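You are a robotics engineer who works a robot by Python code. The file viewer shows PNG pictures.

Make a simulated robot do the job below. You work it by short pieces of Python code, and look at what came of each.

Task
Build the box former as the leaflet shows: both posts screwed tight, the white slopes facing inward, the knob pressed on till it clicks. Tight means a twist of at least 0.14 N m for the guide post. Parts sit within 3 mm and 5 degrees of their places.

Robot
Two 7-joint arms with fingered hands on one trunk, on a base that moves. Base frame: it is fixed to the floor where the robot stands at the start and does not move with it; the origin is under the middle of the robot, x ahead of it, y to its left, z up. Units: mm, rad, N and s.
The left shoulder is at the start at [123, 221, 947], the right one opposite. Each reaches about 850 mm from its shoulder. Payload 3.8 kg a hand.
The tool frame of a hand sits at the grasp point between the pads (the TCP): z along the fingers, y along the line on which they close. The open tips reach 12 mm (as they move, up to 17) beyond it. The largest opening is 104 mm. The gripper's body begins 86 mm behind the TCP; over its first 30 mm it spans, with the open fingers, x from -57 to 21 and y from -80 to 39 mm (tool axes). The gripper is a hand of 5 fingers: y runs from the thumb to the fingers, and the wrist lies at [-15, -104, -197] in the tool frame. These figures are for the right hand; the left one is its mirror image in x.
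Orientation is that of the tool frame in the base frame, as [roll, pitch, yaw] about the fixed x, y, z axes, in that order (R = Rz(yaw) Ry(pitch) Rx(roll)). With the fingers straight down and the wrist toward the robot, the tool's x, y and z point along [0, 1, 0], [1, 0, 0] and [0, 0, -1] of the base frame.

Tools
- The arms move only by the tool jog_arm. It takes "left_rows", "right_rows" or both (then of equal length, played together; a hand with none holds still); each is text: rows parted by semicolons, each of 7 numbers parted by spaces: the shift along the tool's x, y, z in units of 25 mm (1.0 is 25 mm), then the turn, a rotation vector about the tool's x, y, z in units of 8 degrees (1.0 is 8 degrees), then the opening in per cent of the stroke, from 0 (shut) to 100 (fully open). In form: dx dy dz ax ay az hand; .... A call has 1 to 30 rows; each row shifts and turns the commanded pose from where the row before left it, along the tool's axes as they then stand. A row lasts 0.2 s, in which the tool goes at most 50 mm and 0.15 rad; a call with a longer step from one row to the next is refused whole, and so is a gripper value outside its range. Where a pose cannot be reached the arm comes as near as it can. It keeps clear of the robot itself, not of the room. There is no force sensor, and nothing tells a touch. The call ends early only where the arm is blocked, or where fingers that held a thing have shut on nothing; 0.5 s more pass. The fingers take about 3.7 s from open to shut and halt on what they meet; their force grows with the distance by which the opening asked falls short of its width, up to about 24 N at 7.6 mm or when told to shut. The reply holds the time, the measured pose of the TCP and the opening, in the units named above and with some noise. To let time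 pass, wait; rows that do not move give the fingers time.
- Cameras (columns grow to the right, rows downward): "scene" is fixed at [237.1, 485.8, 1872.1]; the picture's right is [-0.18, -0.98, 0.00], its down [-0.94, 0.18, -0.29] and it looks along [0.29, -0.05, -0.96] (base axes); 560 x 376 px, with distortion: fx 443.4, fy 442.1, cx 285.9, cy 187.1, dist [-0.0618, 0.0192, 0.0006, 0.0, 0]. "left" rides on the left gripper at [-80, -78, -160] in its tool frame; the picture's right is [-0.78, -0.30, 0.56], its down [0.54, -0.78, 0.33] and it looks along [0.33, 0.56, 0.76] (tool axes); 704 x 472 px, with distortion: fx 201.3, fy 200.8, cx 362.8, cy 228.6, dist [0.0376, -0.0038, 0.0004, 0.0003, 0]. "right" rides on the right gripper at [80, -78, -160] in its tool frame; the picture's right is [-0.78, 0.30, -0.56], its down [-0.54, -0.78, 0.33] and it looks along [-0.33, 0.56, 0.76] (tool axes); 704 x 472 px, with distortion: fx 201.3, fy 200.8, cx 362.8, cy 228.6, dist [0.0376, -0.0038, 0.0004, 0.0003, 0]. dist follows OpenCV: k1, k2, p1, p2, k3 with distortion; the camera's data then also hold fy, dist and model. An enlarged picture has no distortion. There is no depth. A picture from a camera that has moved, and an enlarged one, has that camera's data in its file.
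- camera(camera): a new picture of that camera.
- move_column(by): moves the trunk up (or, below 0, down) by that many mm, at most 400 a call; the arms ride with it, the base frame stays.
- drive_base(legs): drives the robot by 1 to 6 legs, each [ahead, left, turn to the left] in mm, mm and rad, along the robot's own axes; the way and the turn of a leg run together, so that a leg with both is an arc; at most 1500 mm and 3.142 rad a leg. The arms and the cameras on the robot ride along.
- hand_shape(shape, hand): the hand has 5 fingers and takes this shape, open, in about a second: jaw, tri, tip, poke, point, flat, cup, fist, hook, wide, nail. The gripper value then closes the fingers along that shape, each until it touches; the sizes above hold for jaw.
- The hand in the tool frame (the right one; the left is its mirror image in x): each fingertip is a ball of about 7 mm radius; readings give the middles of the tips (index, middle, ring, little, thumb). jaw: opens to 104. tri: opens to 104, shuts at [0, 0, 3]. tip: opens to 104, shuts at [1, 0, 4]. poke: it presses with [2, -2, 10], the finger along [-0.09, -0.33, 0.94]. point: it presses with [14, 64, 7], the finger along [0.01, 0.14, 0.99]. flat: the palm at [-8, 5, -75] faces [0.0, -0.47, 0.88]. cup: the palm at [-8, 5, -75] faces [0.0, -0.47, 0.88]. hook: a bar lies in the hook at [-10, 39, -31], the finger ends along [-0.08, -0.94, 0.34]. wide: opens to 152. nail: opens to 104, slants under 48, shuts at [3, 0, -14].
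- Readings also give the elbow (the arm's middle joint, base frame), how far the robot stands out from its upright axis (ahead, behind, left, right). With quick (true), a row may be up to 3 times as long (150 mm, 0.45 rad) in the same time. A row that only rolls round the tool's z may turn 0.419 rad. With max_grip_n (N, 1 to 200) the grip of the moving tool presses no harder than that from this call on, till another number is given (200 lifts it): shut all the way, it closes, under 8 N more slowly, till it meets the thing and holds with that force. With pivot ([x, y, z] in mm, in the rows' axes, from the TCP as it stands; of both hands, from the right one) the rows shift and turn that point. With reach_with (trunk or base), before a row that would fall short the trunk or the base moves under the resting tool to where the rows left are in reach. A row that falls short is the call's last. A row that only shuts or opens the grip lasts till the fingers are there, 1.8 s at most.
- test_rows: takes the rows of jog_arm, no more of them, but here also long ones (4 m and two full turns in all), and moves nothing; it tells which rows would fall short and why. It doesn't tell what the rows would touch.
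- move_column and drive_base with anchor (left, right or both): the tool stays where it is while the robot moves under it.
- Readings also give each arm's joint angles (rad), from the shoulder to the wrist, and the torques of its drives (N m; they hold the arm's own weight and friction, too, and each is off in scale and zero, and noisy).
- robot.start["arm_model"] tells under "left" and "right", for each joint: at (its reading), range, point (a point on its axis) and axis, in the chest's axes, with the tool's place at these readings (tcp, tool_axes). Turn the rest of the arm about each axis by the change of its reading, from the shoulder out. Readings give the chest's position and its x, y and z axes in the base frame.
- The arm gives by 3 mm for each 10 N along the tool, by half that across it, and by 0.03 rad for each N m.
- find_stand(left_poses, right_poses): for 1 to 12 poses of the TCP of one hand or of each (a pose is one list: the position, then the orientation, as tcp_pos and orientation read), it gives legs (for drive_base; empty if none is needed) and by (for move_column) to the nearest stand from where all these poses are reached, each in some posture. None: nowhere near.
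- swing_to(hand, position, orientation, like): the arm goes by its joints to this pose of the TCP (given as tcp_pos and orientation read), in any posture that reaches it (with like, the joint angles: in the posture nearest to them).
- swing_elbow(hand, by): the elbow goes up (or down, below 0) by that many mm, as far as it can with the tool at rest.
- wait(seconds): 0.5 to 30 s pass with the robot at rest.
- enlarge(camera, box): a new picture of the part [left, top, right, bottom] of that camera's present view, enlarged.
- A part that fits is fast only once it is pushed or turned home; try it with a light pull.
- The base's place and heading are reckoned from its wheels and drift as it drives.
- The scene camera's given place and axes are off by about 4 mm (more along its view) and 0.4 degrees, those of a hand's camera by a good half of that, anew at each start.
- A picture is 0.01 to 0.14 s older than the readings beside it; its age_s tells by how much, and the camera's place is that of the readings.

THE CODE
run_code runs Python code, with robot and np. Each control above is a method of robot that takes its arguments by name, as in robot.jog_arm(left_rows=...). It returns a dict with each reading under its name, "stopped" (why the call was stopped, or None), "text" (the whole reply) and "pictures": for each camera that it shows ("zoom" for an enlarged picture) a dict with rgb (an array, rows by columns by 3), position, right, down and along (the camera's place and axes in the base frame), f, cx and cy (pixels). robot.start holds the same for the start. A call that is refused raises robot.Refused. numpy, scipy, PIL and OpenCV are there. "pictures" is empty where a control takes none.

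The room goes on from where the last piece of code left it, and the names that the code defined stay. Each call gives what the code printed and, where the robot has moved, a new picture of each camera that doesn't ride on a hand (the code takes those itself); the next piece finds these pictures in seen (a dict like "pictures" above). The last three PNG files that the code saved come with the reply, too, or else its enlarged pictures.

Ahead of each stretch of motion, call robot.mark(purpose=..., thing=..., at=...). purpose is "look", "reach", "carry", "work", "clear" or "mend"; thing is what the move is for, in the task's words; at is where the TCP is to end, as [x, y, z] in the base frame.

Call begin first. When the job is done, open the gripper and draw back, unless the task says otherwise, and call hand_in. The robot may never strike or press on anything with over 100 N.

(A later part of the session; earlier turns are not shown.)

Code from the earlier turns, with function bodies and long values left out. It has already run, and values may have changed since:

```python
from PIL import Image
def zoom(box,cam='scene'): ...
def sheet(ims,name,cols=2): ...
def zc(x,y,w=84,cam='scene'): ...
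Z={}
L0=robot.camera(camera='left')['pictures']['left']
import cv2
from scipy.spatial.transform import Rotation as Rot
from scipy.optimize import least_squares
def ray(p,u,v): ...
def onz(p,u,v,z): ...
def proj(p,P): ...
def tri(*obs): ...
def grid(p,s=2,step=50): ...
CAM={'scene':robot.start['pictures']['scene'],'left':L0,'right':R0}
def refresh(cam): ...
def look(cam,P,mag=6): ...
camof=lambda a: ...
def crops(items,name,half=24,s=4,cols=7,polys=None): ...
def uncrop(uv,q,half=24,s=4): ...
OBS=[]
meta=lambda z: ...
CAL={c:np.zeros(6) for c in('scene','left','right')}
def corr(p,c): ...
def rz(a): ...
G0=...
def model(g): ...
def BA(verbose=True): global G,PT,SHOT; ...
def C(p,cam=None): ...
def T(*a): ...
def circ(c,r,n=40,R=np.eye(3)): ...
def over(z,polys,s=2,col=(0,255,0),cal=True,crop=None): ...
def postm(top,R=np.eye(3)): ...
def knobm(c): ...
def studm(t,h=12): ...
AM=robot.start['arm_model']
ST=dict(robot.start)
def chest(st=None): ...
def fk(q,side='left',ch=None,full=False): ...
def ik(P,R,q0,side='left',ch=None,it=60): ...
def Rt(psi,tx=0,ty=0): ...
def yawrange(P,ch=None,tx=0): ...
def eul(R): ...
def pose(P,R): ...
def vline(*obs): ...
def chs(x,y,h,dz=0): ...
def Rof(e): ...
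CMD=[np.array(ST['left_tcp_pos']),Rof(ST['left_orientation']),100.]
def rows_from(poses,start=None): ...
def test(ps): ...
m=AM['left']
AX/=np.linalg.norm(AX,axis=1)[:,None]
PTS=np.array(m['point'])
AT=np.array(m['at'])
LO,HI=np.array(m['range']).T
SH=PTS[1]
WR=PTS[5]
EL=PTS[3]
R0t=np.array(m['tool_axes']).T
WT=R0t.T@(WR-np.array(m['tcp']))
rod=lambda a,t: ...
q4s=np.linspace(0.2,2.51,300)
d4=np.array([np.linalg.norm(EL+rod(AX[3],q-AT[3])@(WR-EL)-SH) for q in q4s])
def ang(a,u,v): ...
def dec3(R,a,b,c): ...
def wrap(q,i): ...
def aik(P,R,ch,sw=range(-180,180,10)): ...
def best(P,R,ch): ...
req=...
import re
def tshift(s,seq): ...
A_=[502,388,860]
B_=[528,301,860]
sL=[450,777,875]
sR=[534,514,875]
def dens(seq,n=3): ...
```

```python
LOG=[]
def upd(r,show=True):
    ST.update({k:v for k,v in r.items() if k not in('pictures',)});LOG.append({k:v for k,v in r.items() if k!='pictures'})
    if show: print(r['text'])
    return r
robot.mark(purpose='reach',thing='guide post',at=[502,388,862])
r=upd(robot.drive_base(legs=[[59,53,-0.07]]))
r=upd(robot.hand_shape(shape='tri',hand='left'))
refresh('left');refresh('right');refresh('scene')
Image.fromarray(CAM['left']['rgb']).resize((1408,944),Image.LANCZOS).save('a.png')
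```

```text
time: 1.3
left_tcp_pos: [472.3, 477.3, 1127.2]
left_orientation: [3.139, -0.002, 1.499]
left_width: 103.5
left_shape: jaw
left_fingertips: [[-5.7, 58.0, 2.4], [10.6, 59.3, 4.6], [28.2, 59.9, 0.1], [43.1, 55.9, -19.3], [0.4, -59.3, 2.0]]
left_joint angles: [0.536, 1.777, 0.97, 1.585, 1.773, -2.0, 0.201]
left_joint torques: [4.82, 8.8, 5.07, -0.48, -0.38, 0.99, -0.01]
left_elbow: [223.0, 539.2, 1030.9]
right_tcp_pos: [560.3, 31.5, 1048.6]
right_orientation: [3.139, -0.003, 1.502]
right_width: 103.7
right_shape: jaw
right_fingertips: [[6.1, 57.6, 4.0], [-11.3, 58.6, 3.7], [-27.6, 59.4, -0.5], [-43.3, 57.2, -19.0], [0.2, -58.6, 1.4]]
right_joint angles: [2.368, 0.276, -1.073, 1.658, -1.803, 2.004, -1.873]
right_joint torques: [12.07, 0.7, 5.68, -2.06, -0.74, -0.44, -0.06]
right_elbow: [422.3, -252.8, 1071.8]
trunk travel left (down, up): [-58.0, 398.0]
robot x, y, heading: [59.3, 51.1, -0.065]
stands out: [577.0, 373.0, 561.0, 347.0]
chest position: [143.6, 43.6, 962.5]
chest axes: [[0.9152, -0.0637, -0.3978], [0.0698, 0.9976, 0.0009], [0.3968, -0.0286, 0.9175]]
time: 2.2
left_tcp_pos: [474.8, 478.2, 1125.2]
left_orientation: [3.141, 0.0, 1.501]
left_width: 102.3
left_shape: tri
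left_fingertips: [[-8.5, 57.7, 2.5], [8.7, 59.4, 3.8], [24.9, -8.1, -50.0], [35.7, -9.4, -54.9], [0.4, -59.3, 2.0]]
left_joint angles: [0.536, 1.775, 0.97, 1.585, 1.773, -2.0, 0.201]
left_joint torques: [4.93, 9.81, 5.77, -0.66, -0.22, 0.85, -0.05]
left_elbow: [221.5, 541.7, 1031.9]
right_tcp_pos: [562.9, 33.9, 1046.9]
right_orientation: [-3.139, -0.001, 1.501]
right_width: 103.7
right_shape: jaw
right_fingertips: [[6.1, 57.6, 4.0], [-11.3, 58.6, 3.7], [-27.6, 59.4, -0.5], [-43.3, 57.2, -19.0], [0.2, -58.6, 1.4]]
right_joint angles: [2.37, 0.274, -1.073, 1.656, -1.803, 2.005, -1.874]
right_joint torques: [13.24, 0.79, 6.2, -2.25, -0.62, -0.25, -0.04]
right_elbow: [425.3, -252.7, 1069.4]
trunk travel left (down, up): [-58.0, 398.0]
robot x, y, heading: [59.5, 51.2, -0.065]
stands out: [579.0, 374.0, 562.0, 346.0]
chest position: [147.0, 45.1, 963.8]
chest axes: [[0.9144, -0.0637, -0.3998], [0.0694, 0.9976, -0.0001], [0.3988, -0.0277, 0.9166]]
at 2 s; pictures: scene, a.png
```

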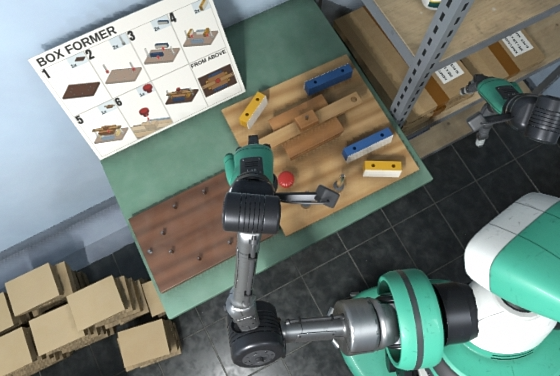

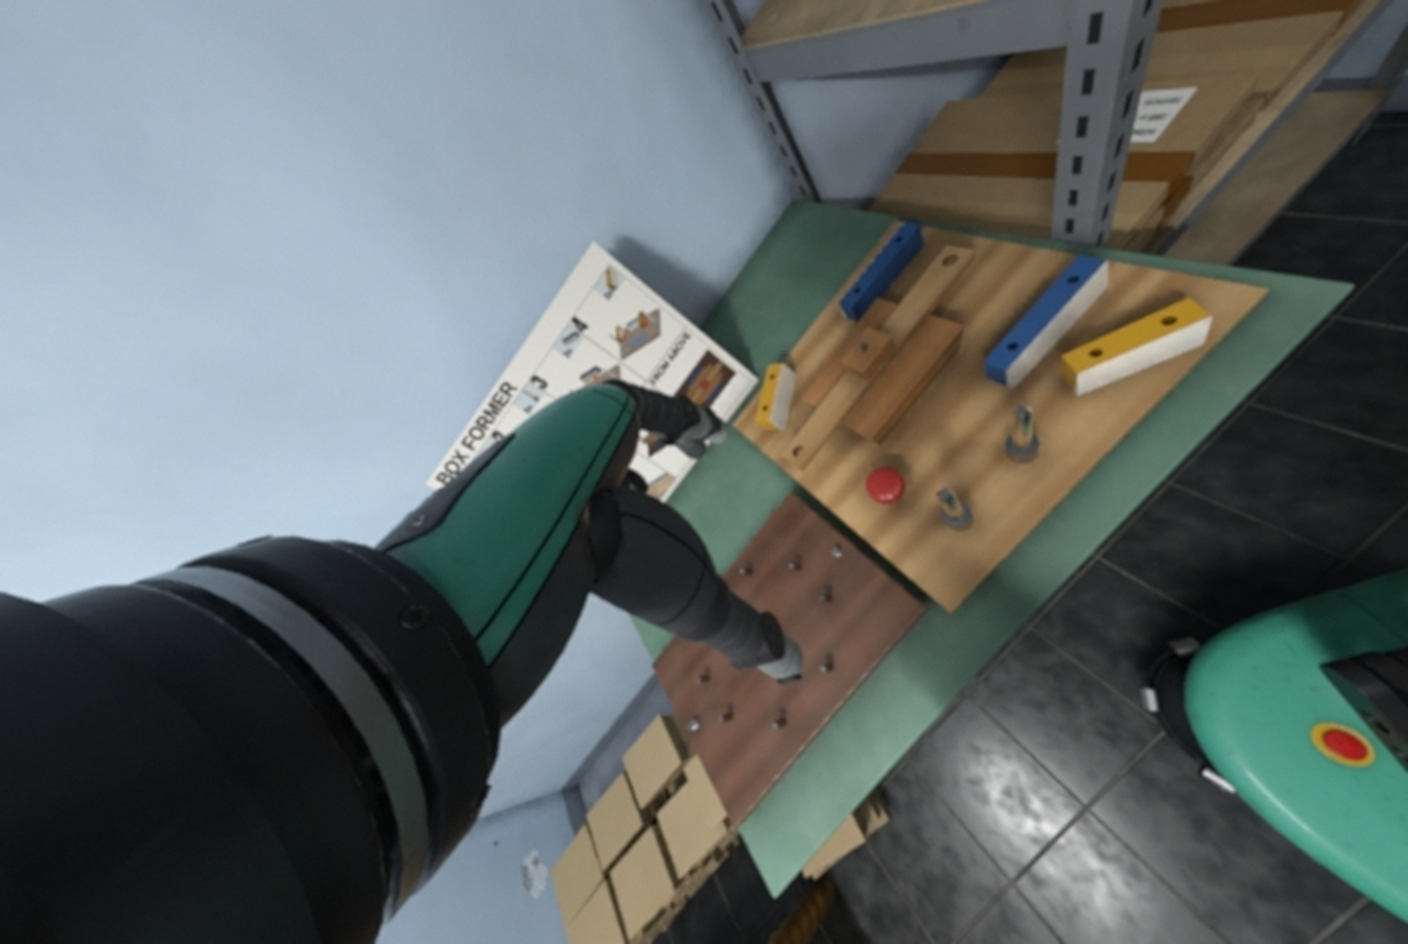

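```python
from scipy.ndimage import map_coordinates,gaussian_filter
from scipy.optimize import minimize
def rad(n):
    return 4.15 if n.startswith('post') else 3.0 if n.startswith('stud') else 7.9 if n.startswith('ph_') else 2.4 if n=='pin' else 2.25 if n[0]=='p' else 4.5
def fitc(z,P,r,sr=14,R=np.eye(3),pol=0):
    p=C(z);c=proj(p,P);e=proj(p,circ(P,r,48,R))[:-1]-c
    t=np.roll(e,-1,0)-np.roll(e,1,0);n=np.c_[t[:,1],-t[:,0]];n/=np.linalg.norm(n,axis=1)[:,None];n*=np.sign((n*e).sum(1))[:,None]
    im=gaussian_filter(np.sqrt(z['rgb'].astype(float)+5),(0.8,0.8,0))
    def samp(q): return np.stack([map_coordinates(im[...,k],[q[...,1],q[...,0]],order=1,mode='nearest') for k in range(3)],-1)
    def sc(q):
        d=samp(q-1.0*n)-samp(q+1.0*n)
        s=np.linalg.norm(d,axis=-1) if pol==0 else np.maximum(d[...,2]*1.5-d[...,0]*.5,0) if pol>0 else np.maximum(-d.sum(-1),0)
        return np.sqrt(s).mean(-1)
    g=np.stack(np.meshgrid(np.arange(-sr,sr+1),np.arange(-sr,sr+1)),-1).reshape(-1,2)
    s=sc(c+g[:,None]+e);d=g[s.argmax()]
    x0=np.r_[d,0.]
    o=minimize(lambda x:-sc(c+x[:2]+e*(1+x[2]/10)),x0,method='Nelder-Mead',options=dict(initial_simplex=np.vstack([x0,x0+.6*np.eye(3)]),xatol=.02,fatol=1e-4))
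    x=o.x;return c+x[:2],1+x[2]/10,-o.fun,c+x[:2]+e*(1+x[2]/10),x[:2]
NS=[0];PEND=[]
def survey(cam,names,sr=14):
    refresh(cam);NS[0]+=1;p=corr(CAM[cam],CAL[cam]);h,w=p['rgb'].shape[:2];out=[]
    for n in names:
        u,v=proj(p,PT[n])
        if not(8<u<w-8 and 8<v<h-8) or (PT[n]-p['position'])@p['along']<20:continue
        z=look(cam,PT[n]);uv,s,q,poly,d=fitc(z,PT[n],rad(n),sr,pol=-1 if n[0] in'by' else 0 if n.startswith('ph_') else 1)
        out.append((n,cam,NS[0],z,uv,poly,s,q,d))
    return out
def showsv(out,name='a.png',half=30,s=3,cols=8):
    crops([(f'{i} {o[0]} {o[1][0]} {o[6]:.2f} {o[7]:.2f}',o[3],o[4]) for i,o in enumerate(out)],name,half,s,cols,[o[5] for o in out])
def accept(out,skip=()):
    for i,o in enumerate(out):
        if i not in skip and o[0] not in skip: OBS.append((o[0],o[1],o[2],meta(o[3]),o[4]))
sv=survey('left',list(PT))+survey('right',[n for n in PT if n[0] in 'by' or n in('postA','postB','ph_r','pin')])+survey('scene',['studL','pL1','pL2','pNL','pFL','pNR'])
showsv(sv)
print([(o[0],o[8].round(0)) for o in sv])
```

```text
[('studL', array([-1., -2.])), ('studR', array([ 1., -2.])), ('pL1', array([ 0., -2.])), ('pL2', array([ 0., -2.])), ('pR1', array([ 1., -1.])), ('pR2', array([ 1., -1.])), ('pFL', array([-14.,  13.])), ('pFR', array([ 1., -2.])), ('pNL', array([-0., -2.])), ('pNR', array([ 0., -1.])), ('b1a', array([ 3., -1.])), ('b1b', array([ 4., -1.])), ('b2a', array([ 2., -2.])), ('b2b', array([ 3., -2.])), ('y1a', array([ 4., -0.])), ('y1b', array([ 4., -0.])), ('y2a', array([ 1., -2.])), ('y2b', array([ 2., -2.])), ('ph_l', array([ 2., -1.])), ('ph_r', array([ 3., -2.])), ('pin', array([ 2., -2.])), ('postA', array([ 2., -1.])), ('postB', array([ 3., -1.])), ('b1a', array([14.,  7.])), ('b1b', array([10.,  5.])), ('b2a',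 array([10.,  8.])), ('b2b', array([7., 6.])), ('y1a', array([14.,  6.])), ('y1b', array([12.,  4.])), ('y2a', array([22., 17.])), ('y2b', array([16., 14.])), ('ph_r', array([9., 7.])), ('pin', array([18., 13.])), ('studL', array([-1.,  1.])), ('pL1', array([-0.,  0.])), ('pL2', array([-0.,  0.])), ('pNL', array([-0.,  0.])), ('pFL', array([0., 0.])), ('pNR', array([ 0., -0.]))]
at 2 s; pictures: a.png
```

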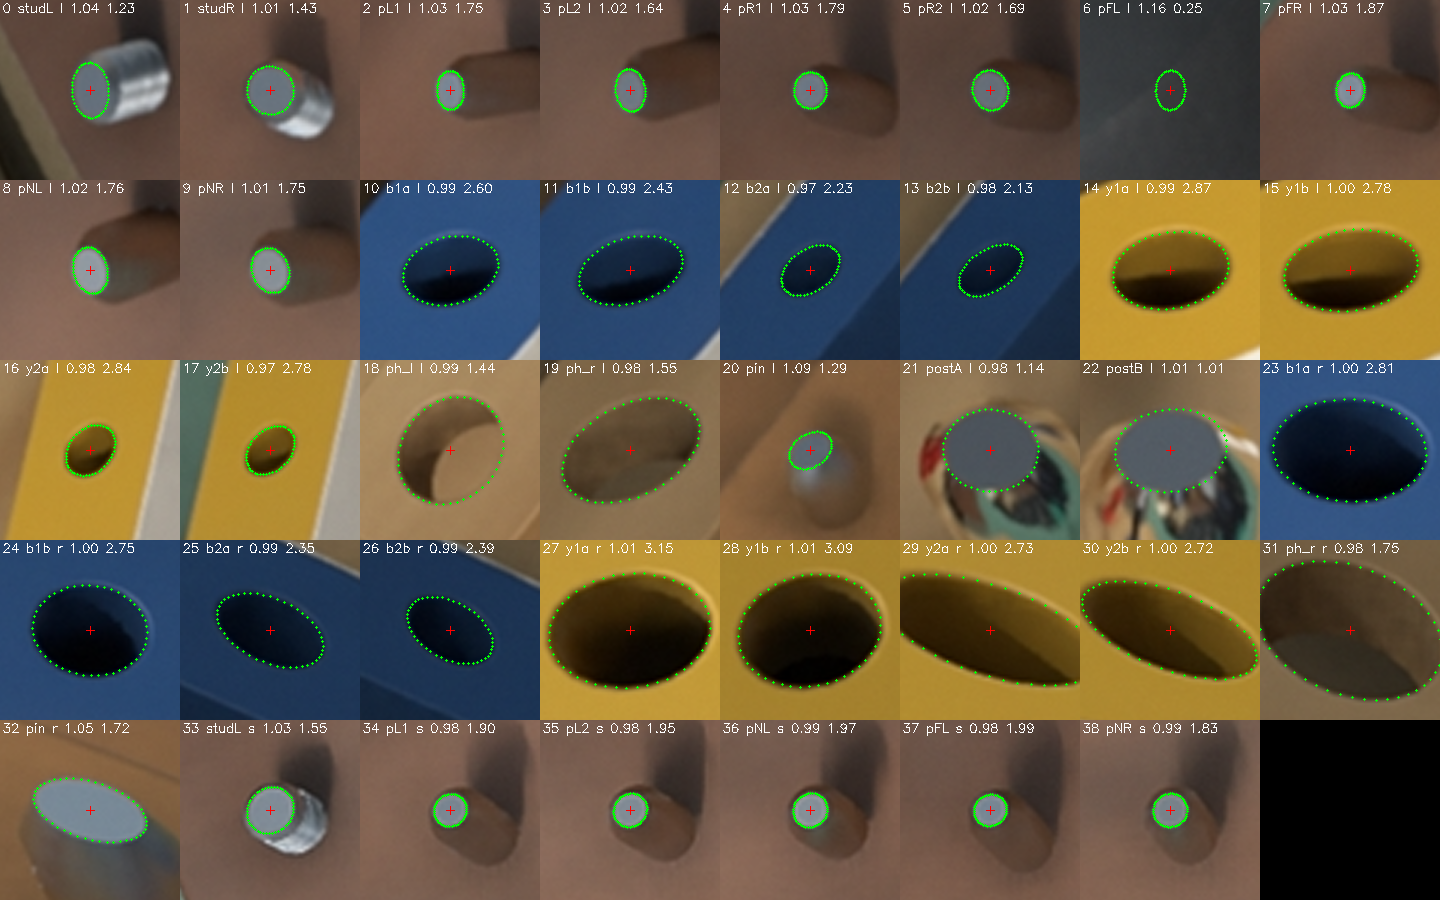

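```python
accept(sv,[6])
def BA(verbose=True):
    global G,PT,SHOT
    keys=list(G0);shots=sorted({(o[1],o[2]) for o in OBS if o[1]!='scene'})
    grp={}
    for o in OBS: grp.setdefault((o[1],o[2]),[]).append(o)
    order=[o for v in grp.values() for o in v]
    pre={k:(np.array([(o[4]-[o[3]['cx'],o[3]['cy']])/o[3]['f'] for o in v]),np.array([o[3]['f'] for o in v])[:,None]) for k,v in grp.items()}
    def unpack(x):
        g=dict(zip(keys,x));n=len(keys)
        cal={c:x[n+6*i:n+6*i+6] for i,c in enumerate(CAL)};n+=18
        sh={s:x[n+6*i:n+6*i+6] for i,s in enumerate(shots)}
        return g,cal,sh
    def res(x):
        g,cal,sh=unpack(x);P=model(g);r=[]
        for (c,s),v in grp.items():
            p=corr(v[0][3],cal[c]+(sh[(c,s)] if c!='scene' else 0))
            X=(np.array([P[o[0]] for o in v])-p['position'])@np.stack([p['right'],p['down'],p['along']],1)
            xy,f=pre[(c,s)]
            r.append(((X[:,:2]/X[:,2:]-xy)*f/(0.3 if c=='scene' else 0.8 if s==0 else 0.6)).ravel())
        for c in cal: r.append(cal[c]/((1 if c=='scene' else 0.6)*np.array([3,3,5,5,5,5])))
        for s in sh: r.append(sh[s]/np.array([.25,.25,.25,.8,.8,.8])/(3 if s[1]==0 else 1))
        return np.concatenate(r)
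    x0=np.r_[[G.get(k,G0[k]) for k in keys],np.concatenate([CAL[c] for c in CAL]),np.concatenate([SHOT.get(s,np.zeros(6)) for s in shots])]
    s=least_squares(res,x0,loss='soft_l1',f_scale=2,max_nfev=20)
    g,cal,SHOT=unpack(s.x);CAL.update(cal);G=g;PT=model(g)
    sd=np.sqrt(np.diag(np.linalg.pinv(s.jac.T@s.jac)))
    if verbose:
        print(', '.join(f'{k}={g[k]:.1f}±{sd[i]:.1f}' for i,k in enumerate(keys)));print(cal)
    r=res(s.x)[:2*len(OBS)].reshape(-1,2)
    print('rms',np.sqrt((r**2).mean()),[(o[0],o[1],o[2],rr) for o,rr in zip(order,r) if np.abs(rr).max()>3],'last shot',SHOT[max(SHOT,key=lambda k:k[1])])
BA()
from scipy.spatial.transform import Slerp
def meas(side='left'): return np.array(ST[side+'_tcp_pos']),Rof(ST[side+'_orientation'])
CMD=[meas()[0],Rt(np.degrees(1.501-np.pi/2)),100.]
def plan(wps,v=42,w=0.135,blend=0.0,start=None,ease=2.0):
    """wps: (P,R,grip[,v]); smooth, eased path"""
    s=start or CMD;pts=[(np.array(s[0]),s[1],s[2])]+[(np.array(x[0],float),x[1],x[2]) for x in wps]
    T=[0]
    for a,b,x in zip(pts,pts[1:],wps):
        vv=x[3] if len(x)>3 else v
        T.append(T[-1]+max(np.linalg.norm(b[0]-a[0])/vv,Rot.from_matrix(a[1].T@b[1]).magnitude()/w,1e-3))
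    T=np.array(T);sl=Slerp(T,Rot.from_matrix([p[1] for p in pts]));Ps=np.array([p[0] for p in pts])
    pos=lambda t:np.stack([np.interp(t,T,Ps[:,k]) for k in range(3)],-1)
    n=max(1,int(np.ceil(T[-1]+min(ease,T[-1]))));k=np.arange(n)+.5
    vel=np.minimum(1,np.minimum(k,n-k)/max(min(ease,T[-1]),1e-6));ts=np.cumsum(vel)/vel.sum()*T[-1];ts[-1]=T[-1];out=[]
    for t in ts:
        b=min(blend,t,T[-1]-t)
        out.append((pos(t+np.linspace(-b,b,21)).mean(0),sl(t).as_matrix(),float(np.interp(t,T,[p[2] for p in pts]))))
    return out
def psi_of(R): return np.degrees(np.arctan2(R[1,1],R[0,1]))
def status():
    P,R=meas();e=Rot.from_matrix(R@CMD[1].T).as_rotvec()*1000
    print(f"t={ST['time']} stop={ST['stopped']} P={P} dP={P-CMD[0]} dR(mrad)={e.round(0)} psi={psi_of(R):.1f} w={ST['left_width']} q={np.array(ST['left_joint angles'])} tq={ST['left_joint torques']}")
def run(poses,check=True,**kw):
    global CMD
    if check and len(poses)<=30:
        t=robot.test_rows(left_rows=rows_from(poses))['text']
        if 'fall short' in t: raise RuntimeError(t)
    for i in range(0,len(poses),30):
        ch=poses[i:i+30];r=upd(robot.jog_arm(left_rows=rows_from(ch),**kw),False);CMD=list(ch[-1]);status()
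        ex=[l for l in r['text'].split('\n') if not re.match(r'(time|left_|right_|trunk|robot x|stands|chest)',l)]
        if ex:print(ex)
        if r['stopped']: raise RuntimeError(r['text'])
    return r
def go(*wps,blend=0.0,v=42,w=0.135,**kw): return run(plan(wps,v,w,blend),**kw)
def grip(g,**kw): return run([(CMD[0],CMD[1],g)],check=False,**kw)
pc=lambda mm:mm/104*100
A=PT['postA']
go(([A[0],A[1],A[2]+35],Rt(10),pc(42)))
print(ST['left_fingertips'],ST['chest position'])
sv=survey('left',list(PT),20);showsv(sv,half=45,s=2)
Image.fromarray(CAM['left']['rgb']).resize((1408,944),Image.LANCZOS).save('b.png')
```

```text
bx=491.6±1.9, by=643.5±2.3, ba=17.5±0.1, zp=836.4±3.1, zs=829.5±3.1, ds=137.8±0.7, dy=91.2±0.5, hy=25.2±0.1, db=71.1±0.4, hb=40.3±0.2, zw=840.5±3.1, zpost=905.4±2.8, zbar=860.3±3.0, zpin=897.0±2.8, Ax=501.5±1.7, Ay=386.5±1.4, Bx=527.1±1.7, By=299.6±1.3, b1x=622.8±2.0, b1y=203.7±1.4, b1a=16.3±0.1, b2x=823.5±2.9, b2y=261.2±1.5, b2a=15.2±0.2, y1x=553.5±1.8, y1y=182.5±1.4, y1a=-11.9±0.2, y2x=771.7±2.7, y2y=474.2±1.8, y2a=48.5±0.2, ux=692.4±2.3, uy=349.1±1.5, ua=18.0±0.1
{'scene': array([ 4.03,  3.49,  3.11,  0.68, -3.47, -0.11]), 'left': array([-0.63,  1.01, -0.19, -0.55, -0.57,  4.19]), 'right': array([ 0.61, -1.28,  0.39, -1.94,  1.39,  0.02])}
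rms 0.432803016200413 [] last shot [-0.08 -0.07 -0.06  0.02 -0.16  0.15]
t=4.2 stop=None P=[500.8 387.  940.9] dP=[-0.69  0.47  0.52] dR(mrad)=[ 3. -2. -2.] psi=9.9 w=40.0 q=[ 0.45  1.33  0.82  2.33  1.44 -1.94  0.76] tq=[5.79, 7.87, 6.74, -0.84, -0.76, 0.57, -0.07]
["left joints allow a turn about the tool's z of: [3.316, -0.349]"]
[[-8.9, 27.3, 3.8], [9.7, 27.9, 4.3], [25.2, -7.4, -56.3], [35.5, -8.2, -62.2], [-0.2, -29.1, 2.9]] [147.0, 45.0, 963.8]
at 4 s; pictures: scene, a.png, b.png
```

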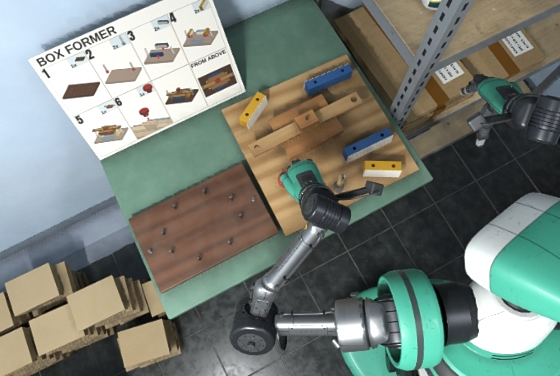

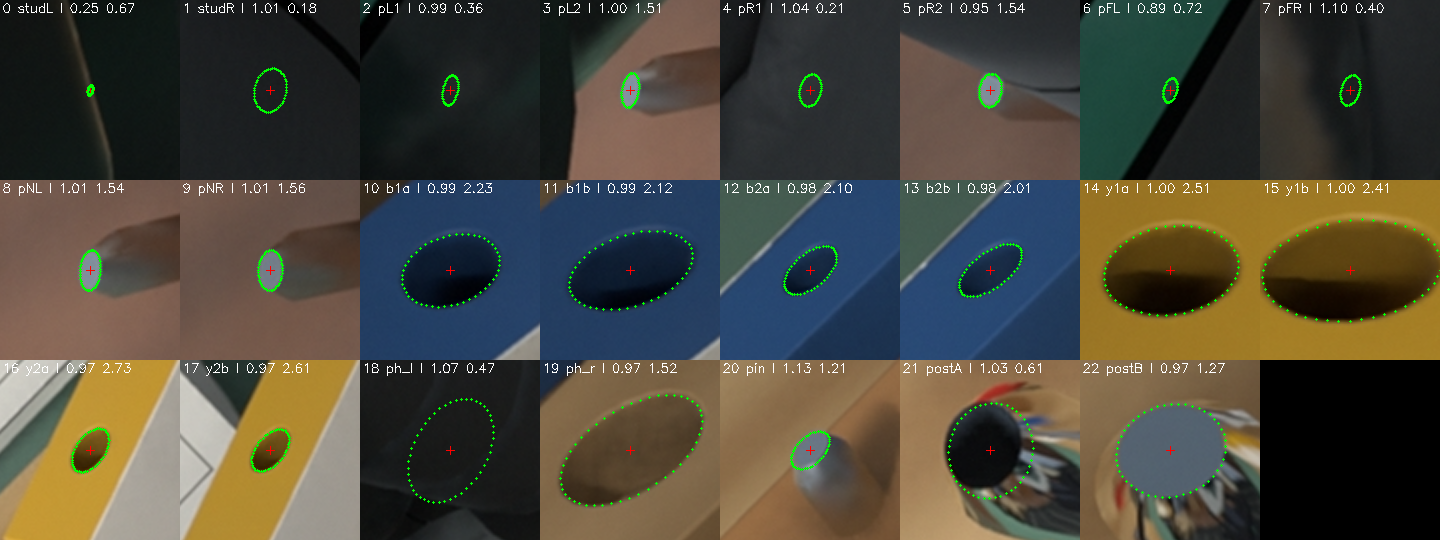

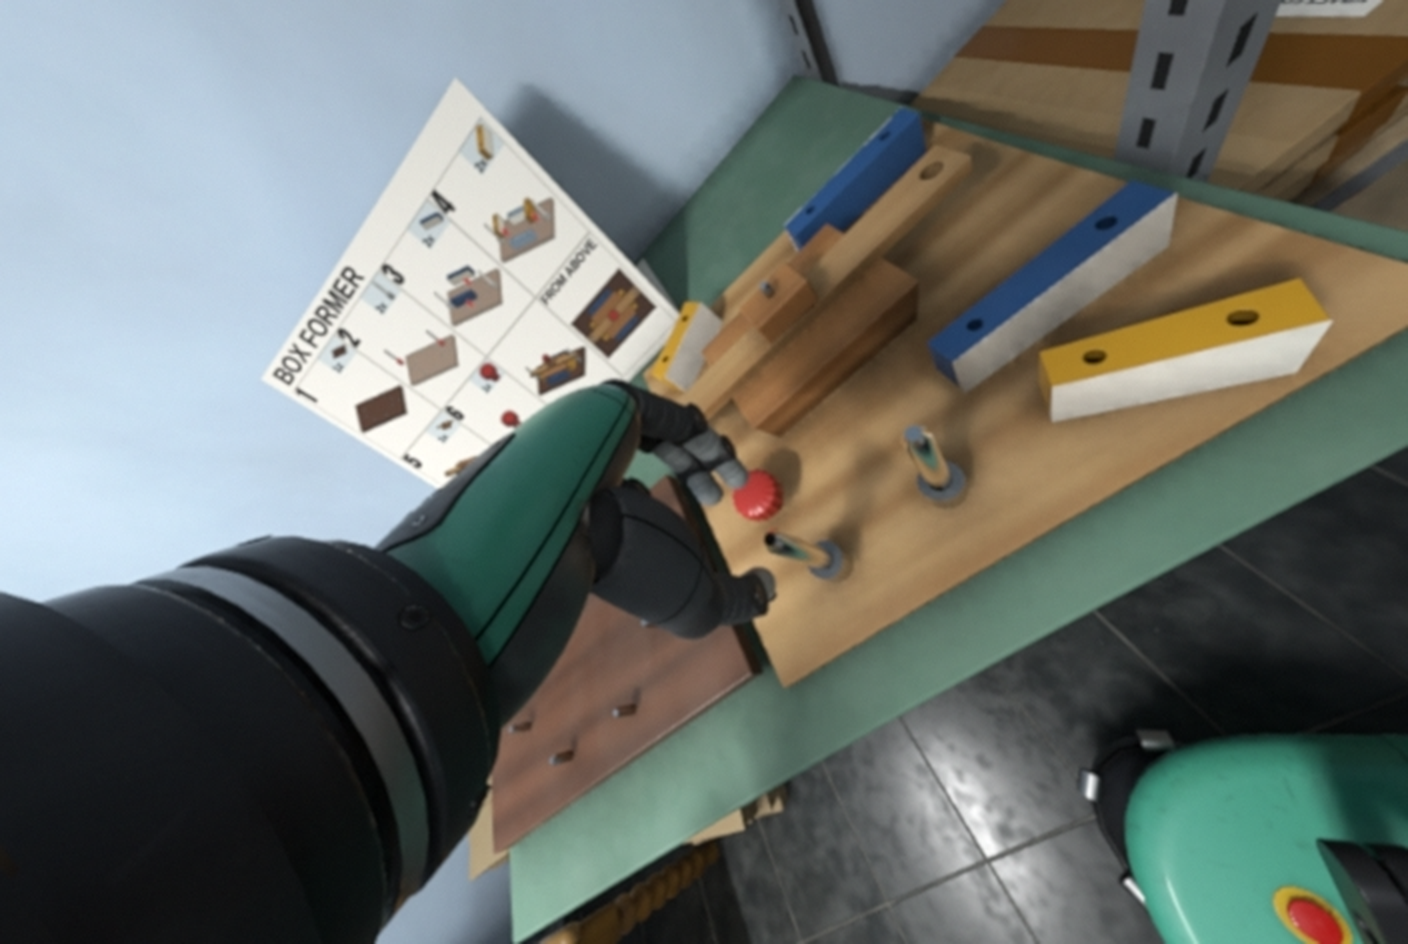

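```python
accept(sv,[0,1,2,4,6,7,18,21])
o=sv[21];uv,s,q,poly,d=fitc(o[3],PT['postA'],3.6,12,pol=-1);print(s,q,d)
sv2=survey('scene',[n for n in PT if n not in('postA',)])
showsv(sv2+[(o[0],o[1],o[2],o[3],uv,poly,s,q,d)])
accept(sv2,[i for i,o in enumerate(sv2) if o[7]<1.1 or abs(o[6]-1)>.12])
BA()
za=look('left',PT['postA']-[0,0,40],5)
Image.fromarray(over(za,postm(PT['postA']))).save('b.png')
```

```text
1.0793246526837008 2.802930953602067 [-7.29 -0.94]
bx=489.4±1.4, by=644.2±1.2, ba=17.7±0.1, zp=838.1±1.9, zs=831.2±1.9, ds=137.7±0.3, dy=91.1±0.2, hy=25.1±0.1, db=71.0±0.1, hb=40.2±0.1, zw=841.9±1.9, zpost=906.7±1.8, zbar=861.7±1.8, zpin=898.3±1.8, Ax=499.9±1.3, Ay=387.6±1.1, Bx=525.6±1.3, By=300.8±1.1, b1x=621.4±1.3, b1y=205.3±1.2, b1a=16.4±0.1, b2x=821.7±1.4, b2y=263.1±1.2, b2a=15.3±0.1, y1x=552.2±1.3, y1y=184.0±1.2, y1a=-11.8±0.1, y2x=769.6±1.4, y2y=475.7±1.2, y2a=48.6±0.2, ux=690.5±1.3, uy=350.6±1.1, ua=18.2±0.1
{'scene': array([ 4.2 ,  4.93,  2.75,  0.71, -4.34, -1.94]), 'left': array([-0.8 ,  2.29, -1.67, -0.87, -1.05,  3.43]), 'right': array([-0.35, -1.32, -1.26, -0.78,  0.68, -1.1 ])}
rms 0.5028874077719749 [('studL', 'scene', 0, array([-2.01,  3.01]))] last shot [ 0.15  0.04 -0.13  0.8   0.85  0.55]
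at 4 s; pictures: a.png, b.png
```

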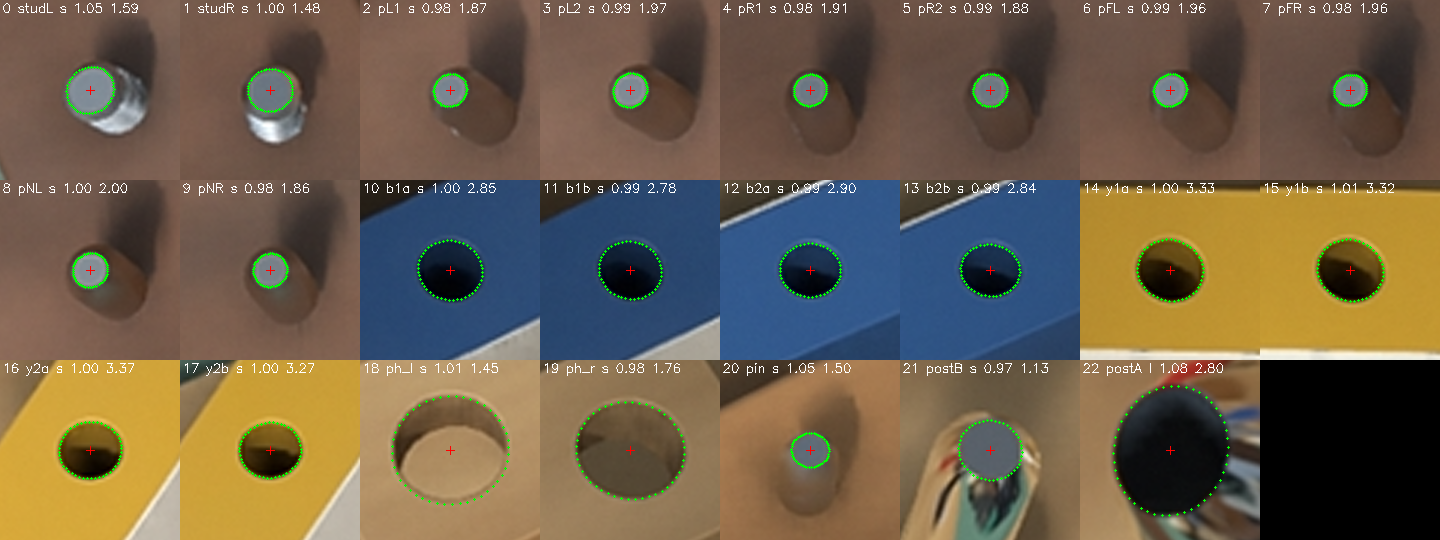

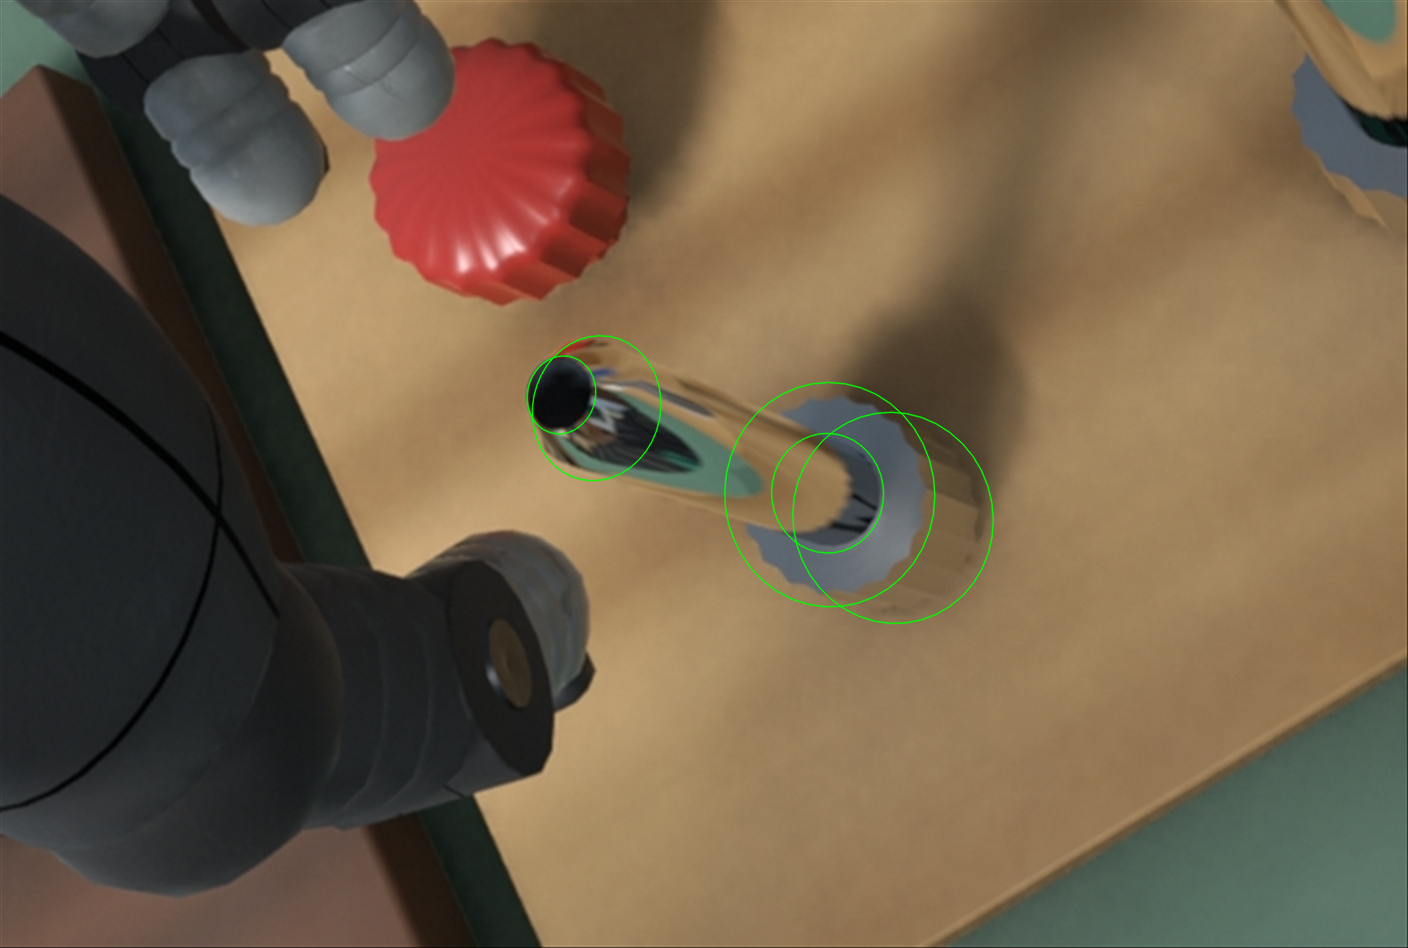

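```python
OBS[:]=[o for o in OBS if not(o[1]=='scene' and o[2]==0 and o[0]!='postA')]
BA(False)
def postm(top,R=np.eye(3)):
    top=np.array(top);ax=R[:,2]
    return [circ(top,4.0,R=R),circ(top-78.5*ax,7.3,R=R),circ(top-78.5*ax,13.3,R=R),circ(top-100.5*ax,13.3,R=R)]
A=PT['postA'];R=Rt(10);P=A+[0,0,-45]-R@[0.2,1,0]
go((P,R,pc(26)),v=22)
grip(0)
print(ST['left_fingertips'])
refresh('left');za=look('left',PT['postA']-[0,0,50],3.5)
def tips():
    P,R=meas();c=C(CAM['left'],'left');out=[]
    for t in ST['left_fingertips']:
        X=P+R@t;d=X-c['position'];d/=np.linalg.norm(d);a=np.cross(d,[0,0,1]);a/=np.linalg.norm(a)
        out.append(circ(X,7,R=np.stack([a,np.cross(d,a),d],1)))
    return out
Image.fromarray(over(za,postm(PT['postA'])+tips())).save('b.png')
```

```text
rms 0.4194266440416672 [] last shot [ 0.15  0.04 -0.14  0.81  0.81  0.56]
t=6.0 stop=None P=[498.7 387.3 861.8] dP=[-0.15  0.09  0.12] dR(mrad)=[ 3. -2. -4.] psi=9.8 w=24.9 q=[ 0.13  1.1   0.95  2.49  1.25 -1.85  0.68] tq=[5.63, 7.67, 6.44, -0.07, -0.61, 0.62, -0.02]
["left joints allow a turn about the tool's z of: [3.665, -0.175]"]
t=7.9 stop=None P=[498.8 387.2 861.9] dP=[-0.05 -0.01  0.22] dR(mrad)=[ 3. -4. -4.] psi=9.8 w=6.0 q=[ 0.13  1.1   0.95  2.49  1.25 -1.85  0.68] tq=[4.98, 6.98, 6.74, -0.05, -0.69, 0.6, -0.07]
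["left joints allow a turn about the tool's z of: [3.665, -0.175]"]
[[-10.6, 14.9, 3.7], [9.0, 2.7, 0.3], [25.3, -7.8, -62.2], [35.7, -8.5, -67.4], [0.5, -6.4, 2.7]]
at 8 s; pictures: scene, b.png
```

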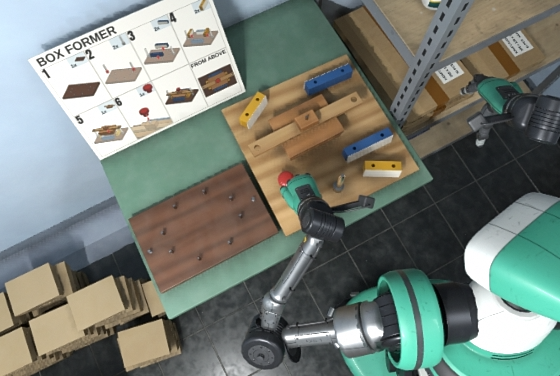

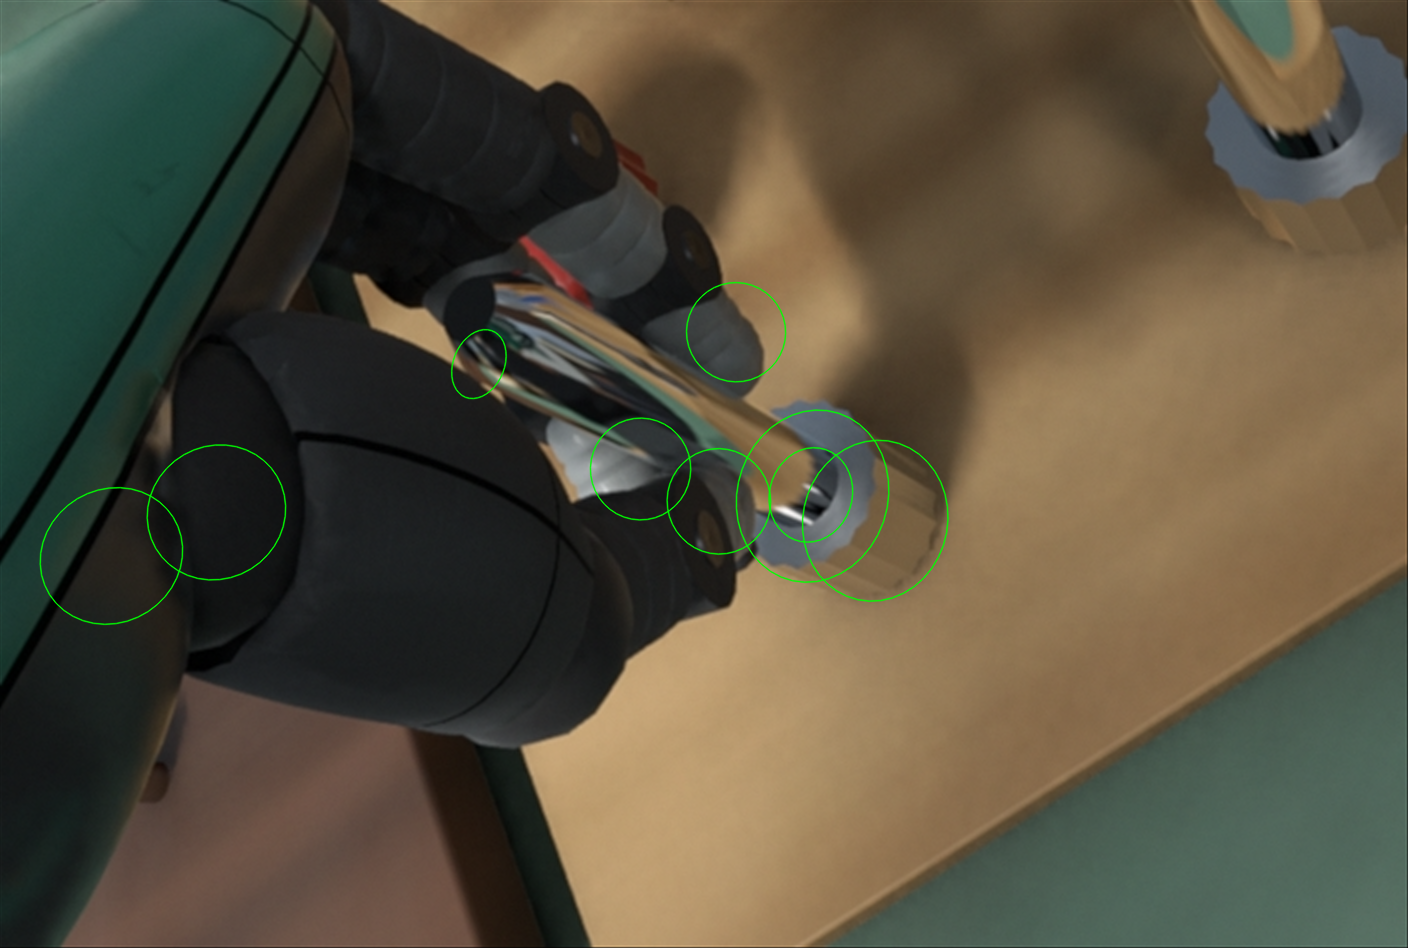

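```python
refresh('right');refresh('left')
print(proj(CAM['right'],PT['postA']-[0,0,50]))
zr=look('right',PT['postA']-[0,0,50],2.5);za=look('left',PT['postA']-[0,0,50],6)
sheet([over(zr,postm(PT['postA'])),over(za,postm(PT['postA'])+tips())],'a.png',1)
Image.fromarray(CAM['right']['rgb']).save('b.png')
```

```text
[-155.36  200.82]
at 8 s; pictures: a.png, b.png
```

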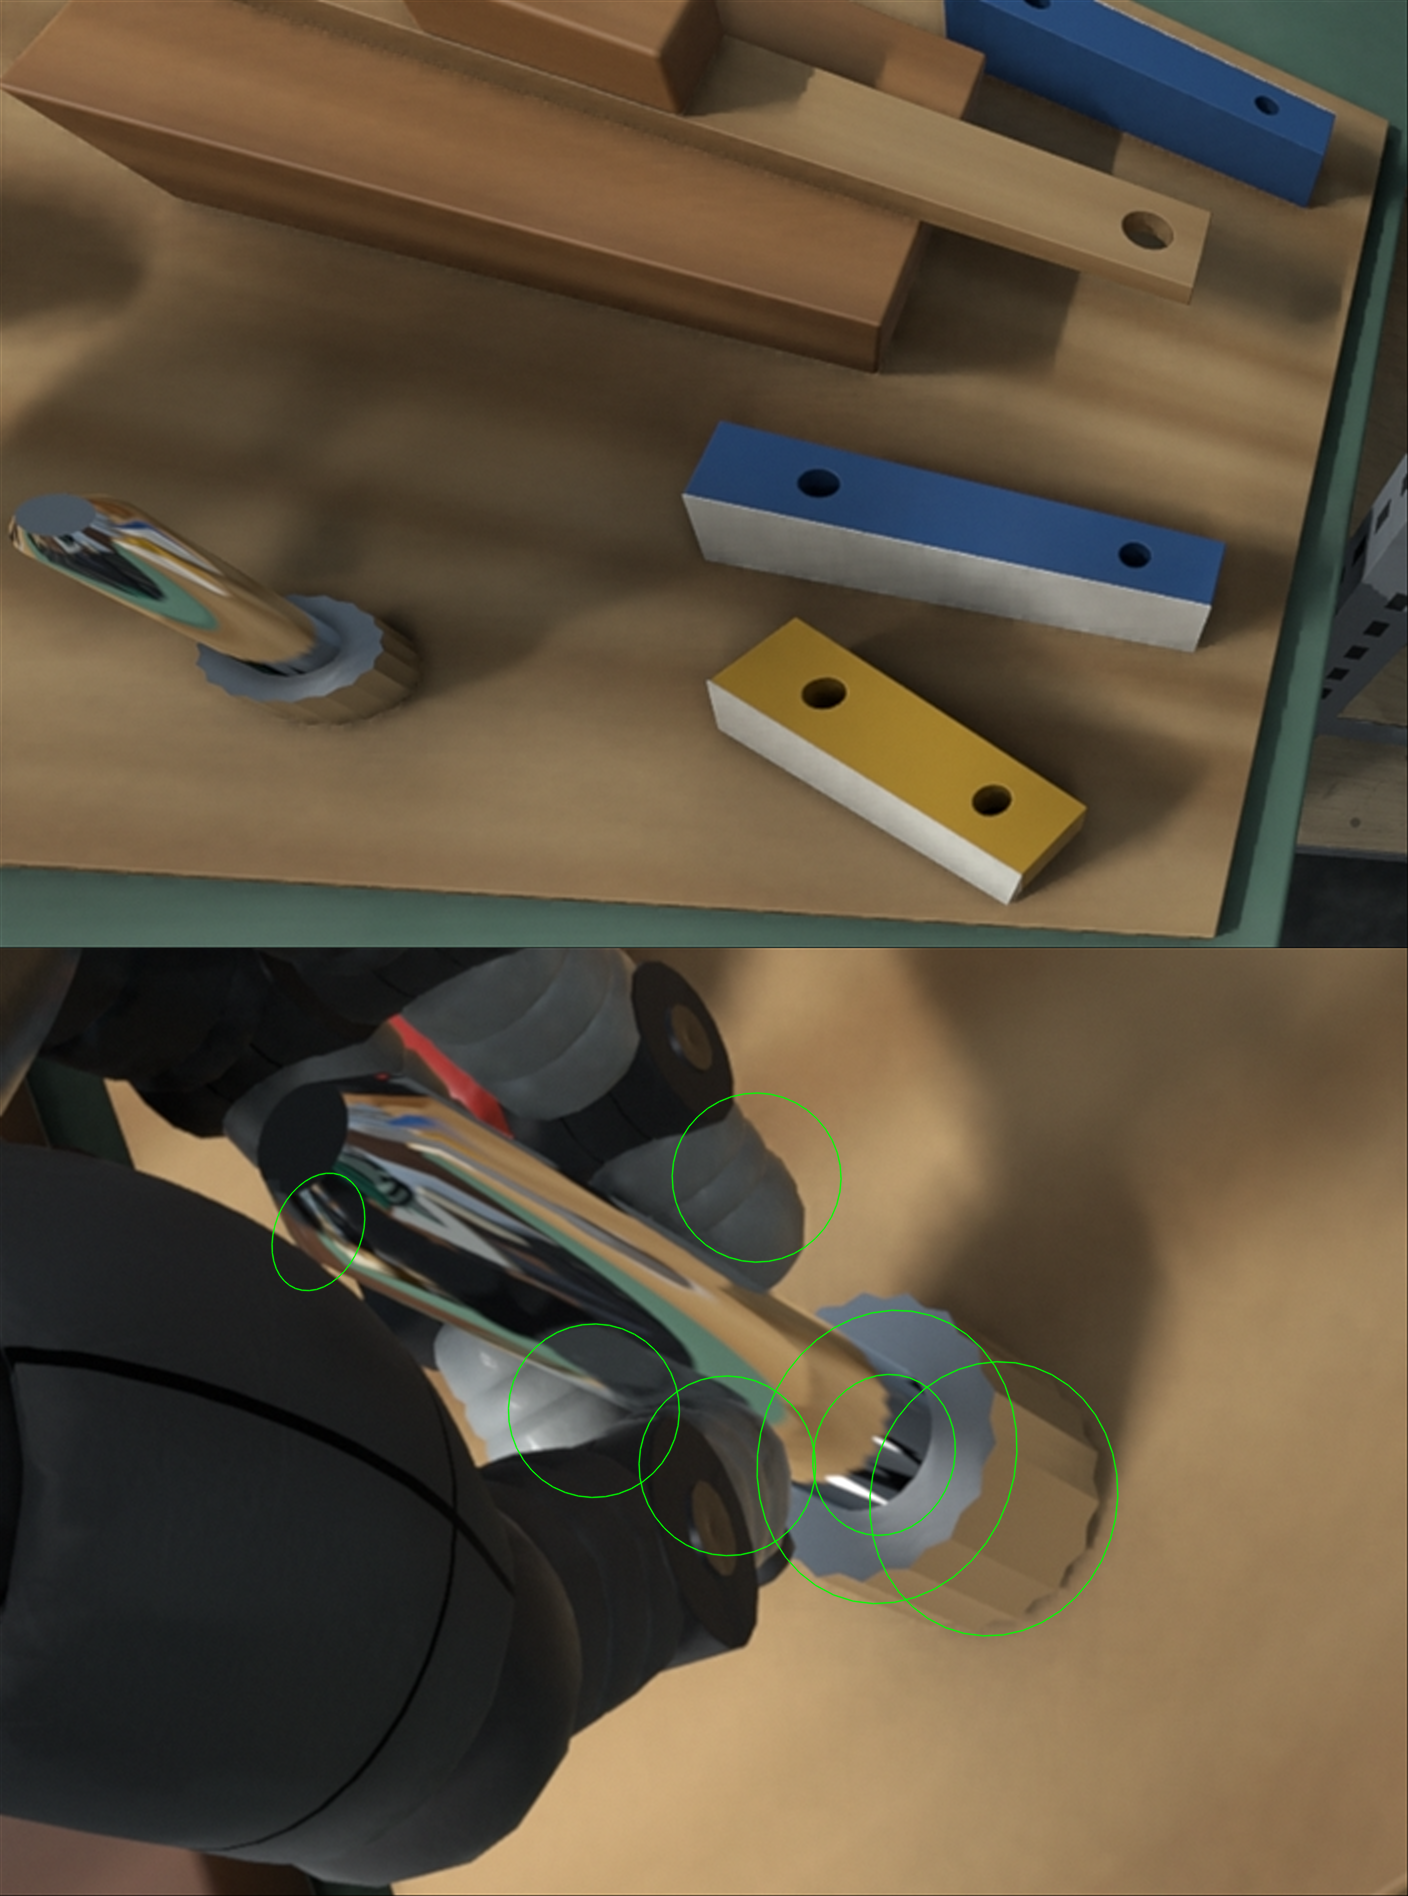

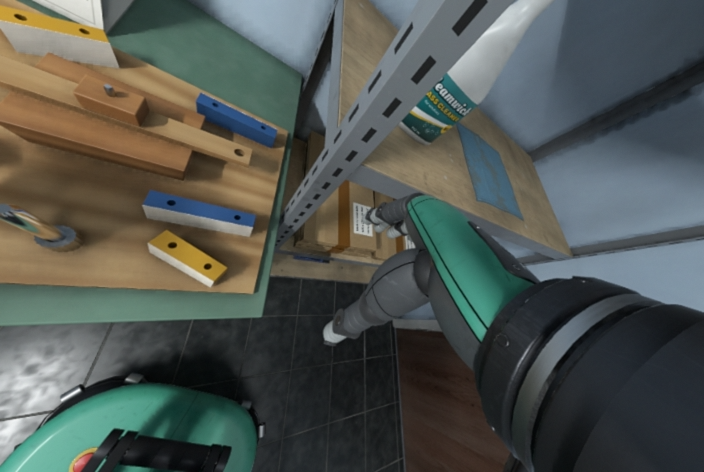

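```python
def tips(st=None,z=None):
    st=st or ST;P,R=np.array(st['left_tcp_pos']),Rof(st['left_orientation']);c=C(z or CAM['left'],'left');out=[]
    for t in st['left_fingertips']:
        X=P+R@t;d=X-c['position'];d/=np.linalg.norm(d);a=np.cross(d,[0,0,1]);a/=np.linalg.norm(a)
        out.append(circ(X,7,R=np.stack([a,np.cross(d,a),d],1)))
    return out
Z['L3']['cam']='left'
sheet([over(sv[21][3],tips(LOG[2],sv[21][3]))[:, :900],over(sv[18][3],tips(LOG[2],sv[18][3]))[:,400:1300],over(Z['L3'],tips(robot.start,Z['L3']))[:,:900]],'a.png',2)
for z,st in((sv[21][3],LOG[2]),(za,LOG[-1]),(L0,robot.start)):
    P,R=np.array(st['left_tcp_pos']),Rof(st['left_orientation']);print(R.T@(z['position']-P),R.T@z['along']*100,R.T@z['right']*100)
```

```text
[ -79.6   -78.37 -160.34] [33.36 55.53 76.18] [-77.72 -29.54  55.57]
[ -78.41  -78.44 -160.22] [33.43 55.33 76.3 ] [-77.77 -29.53  55.5 ]
[ -80.96  -80.29 -159.57] [33.32 55.59 76.15] [-77.72 -29.53  55.57]
at 8 s; pictures: a.png
```

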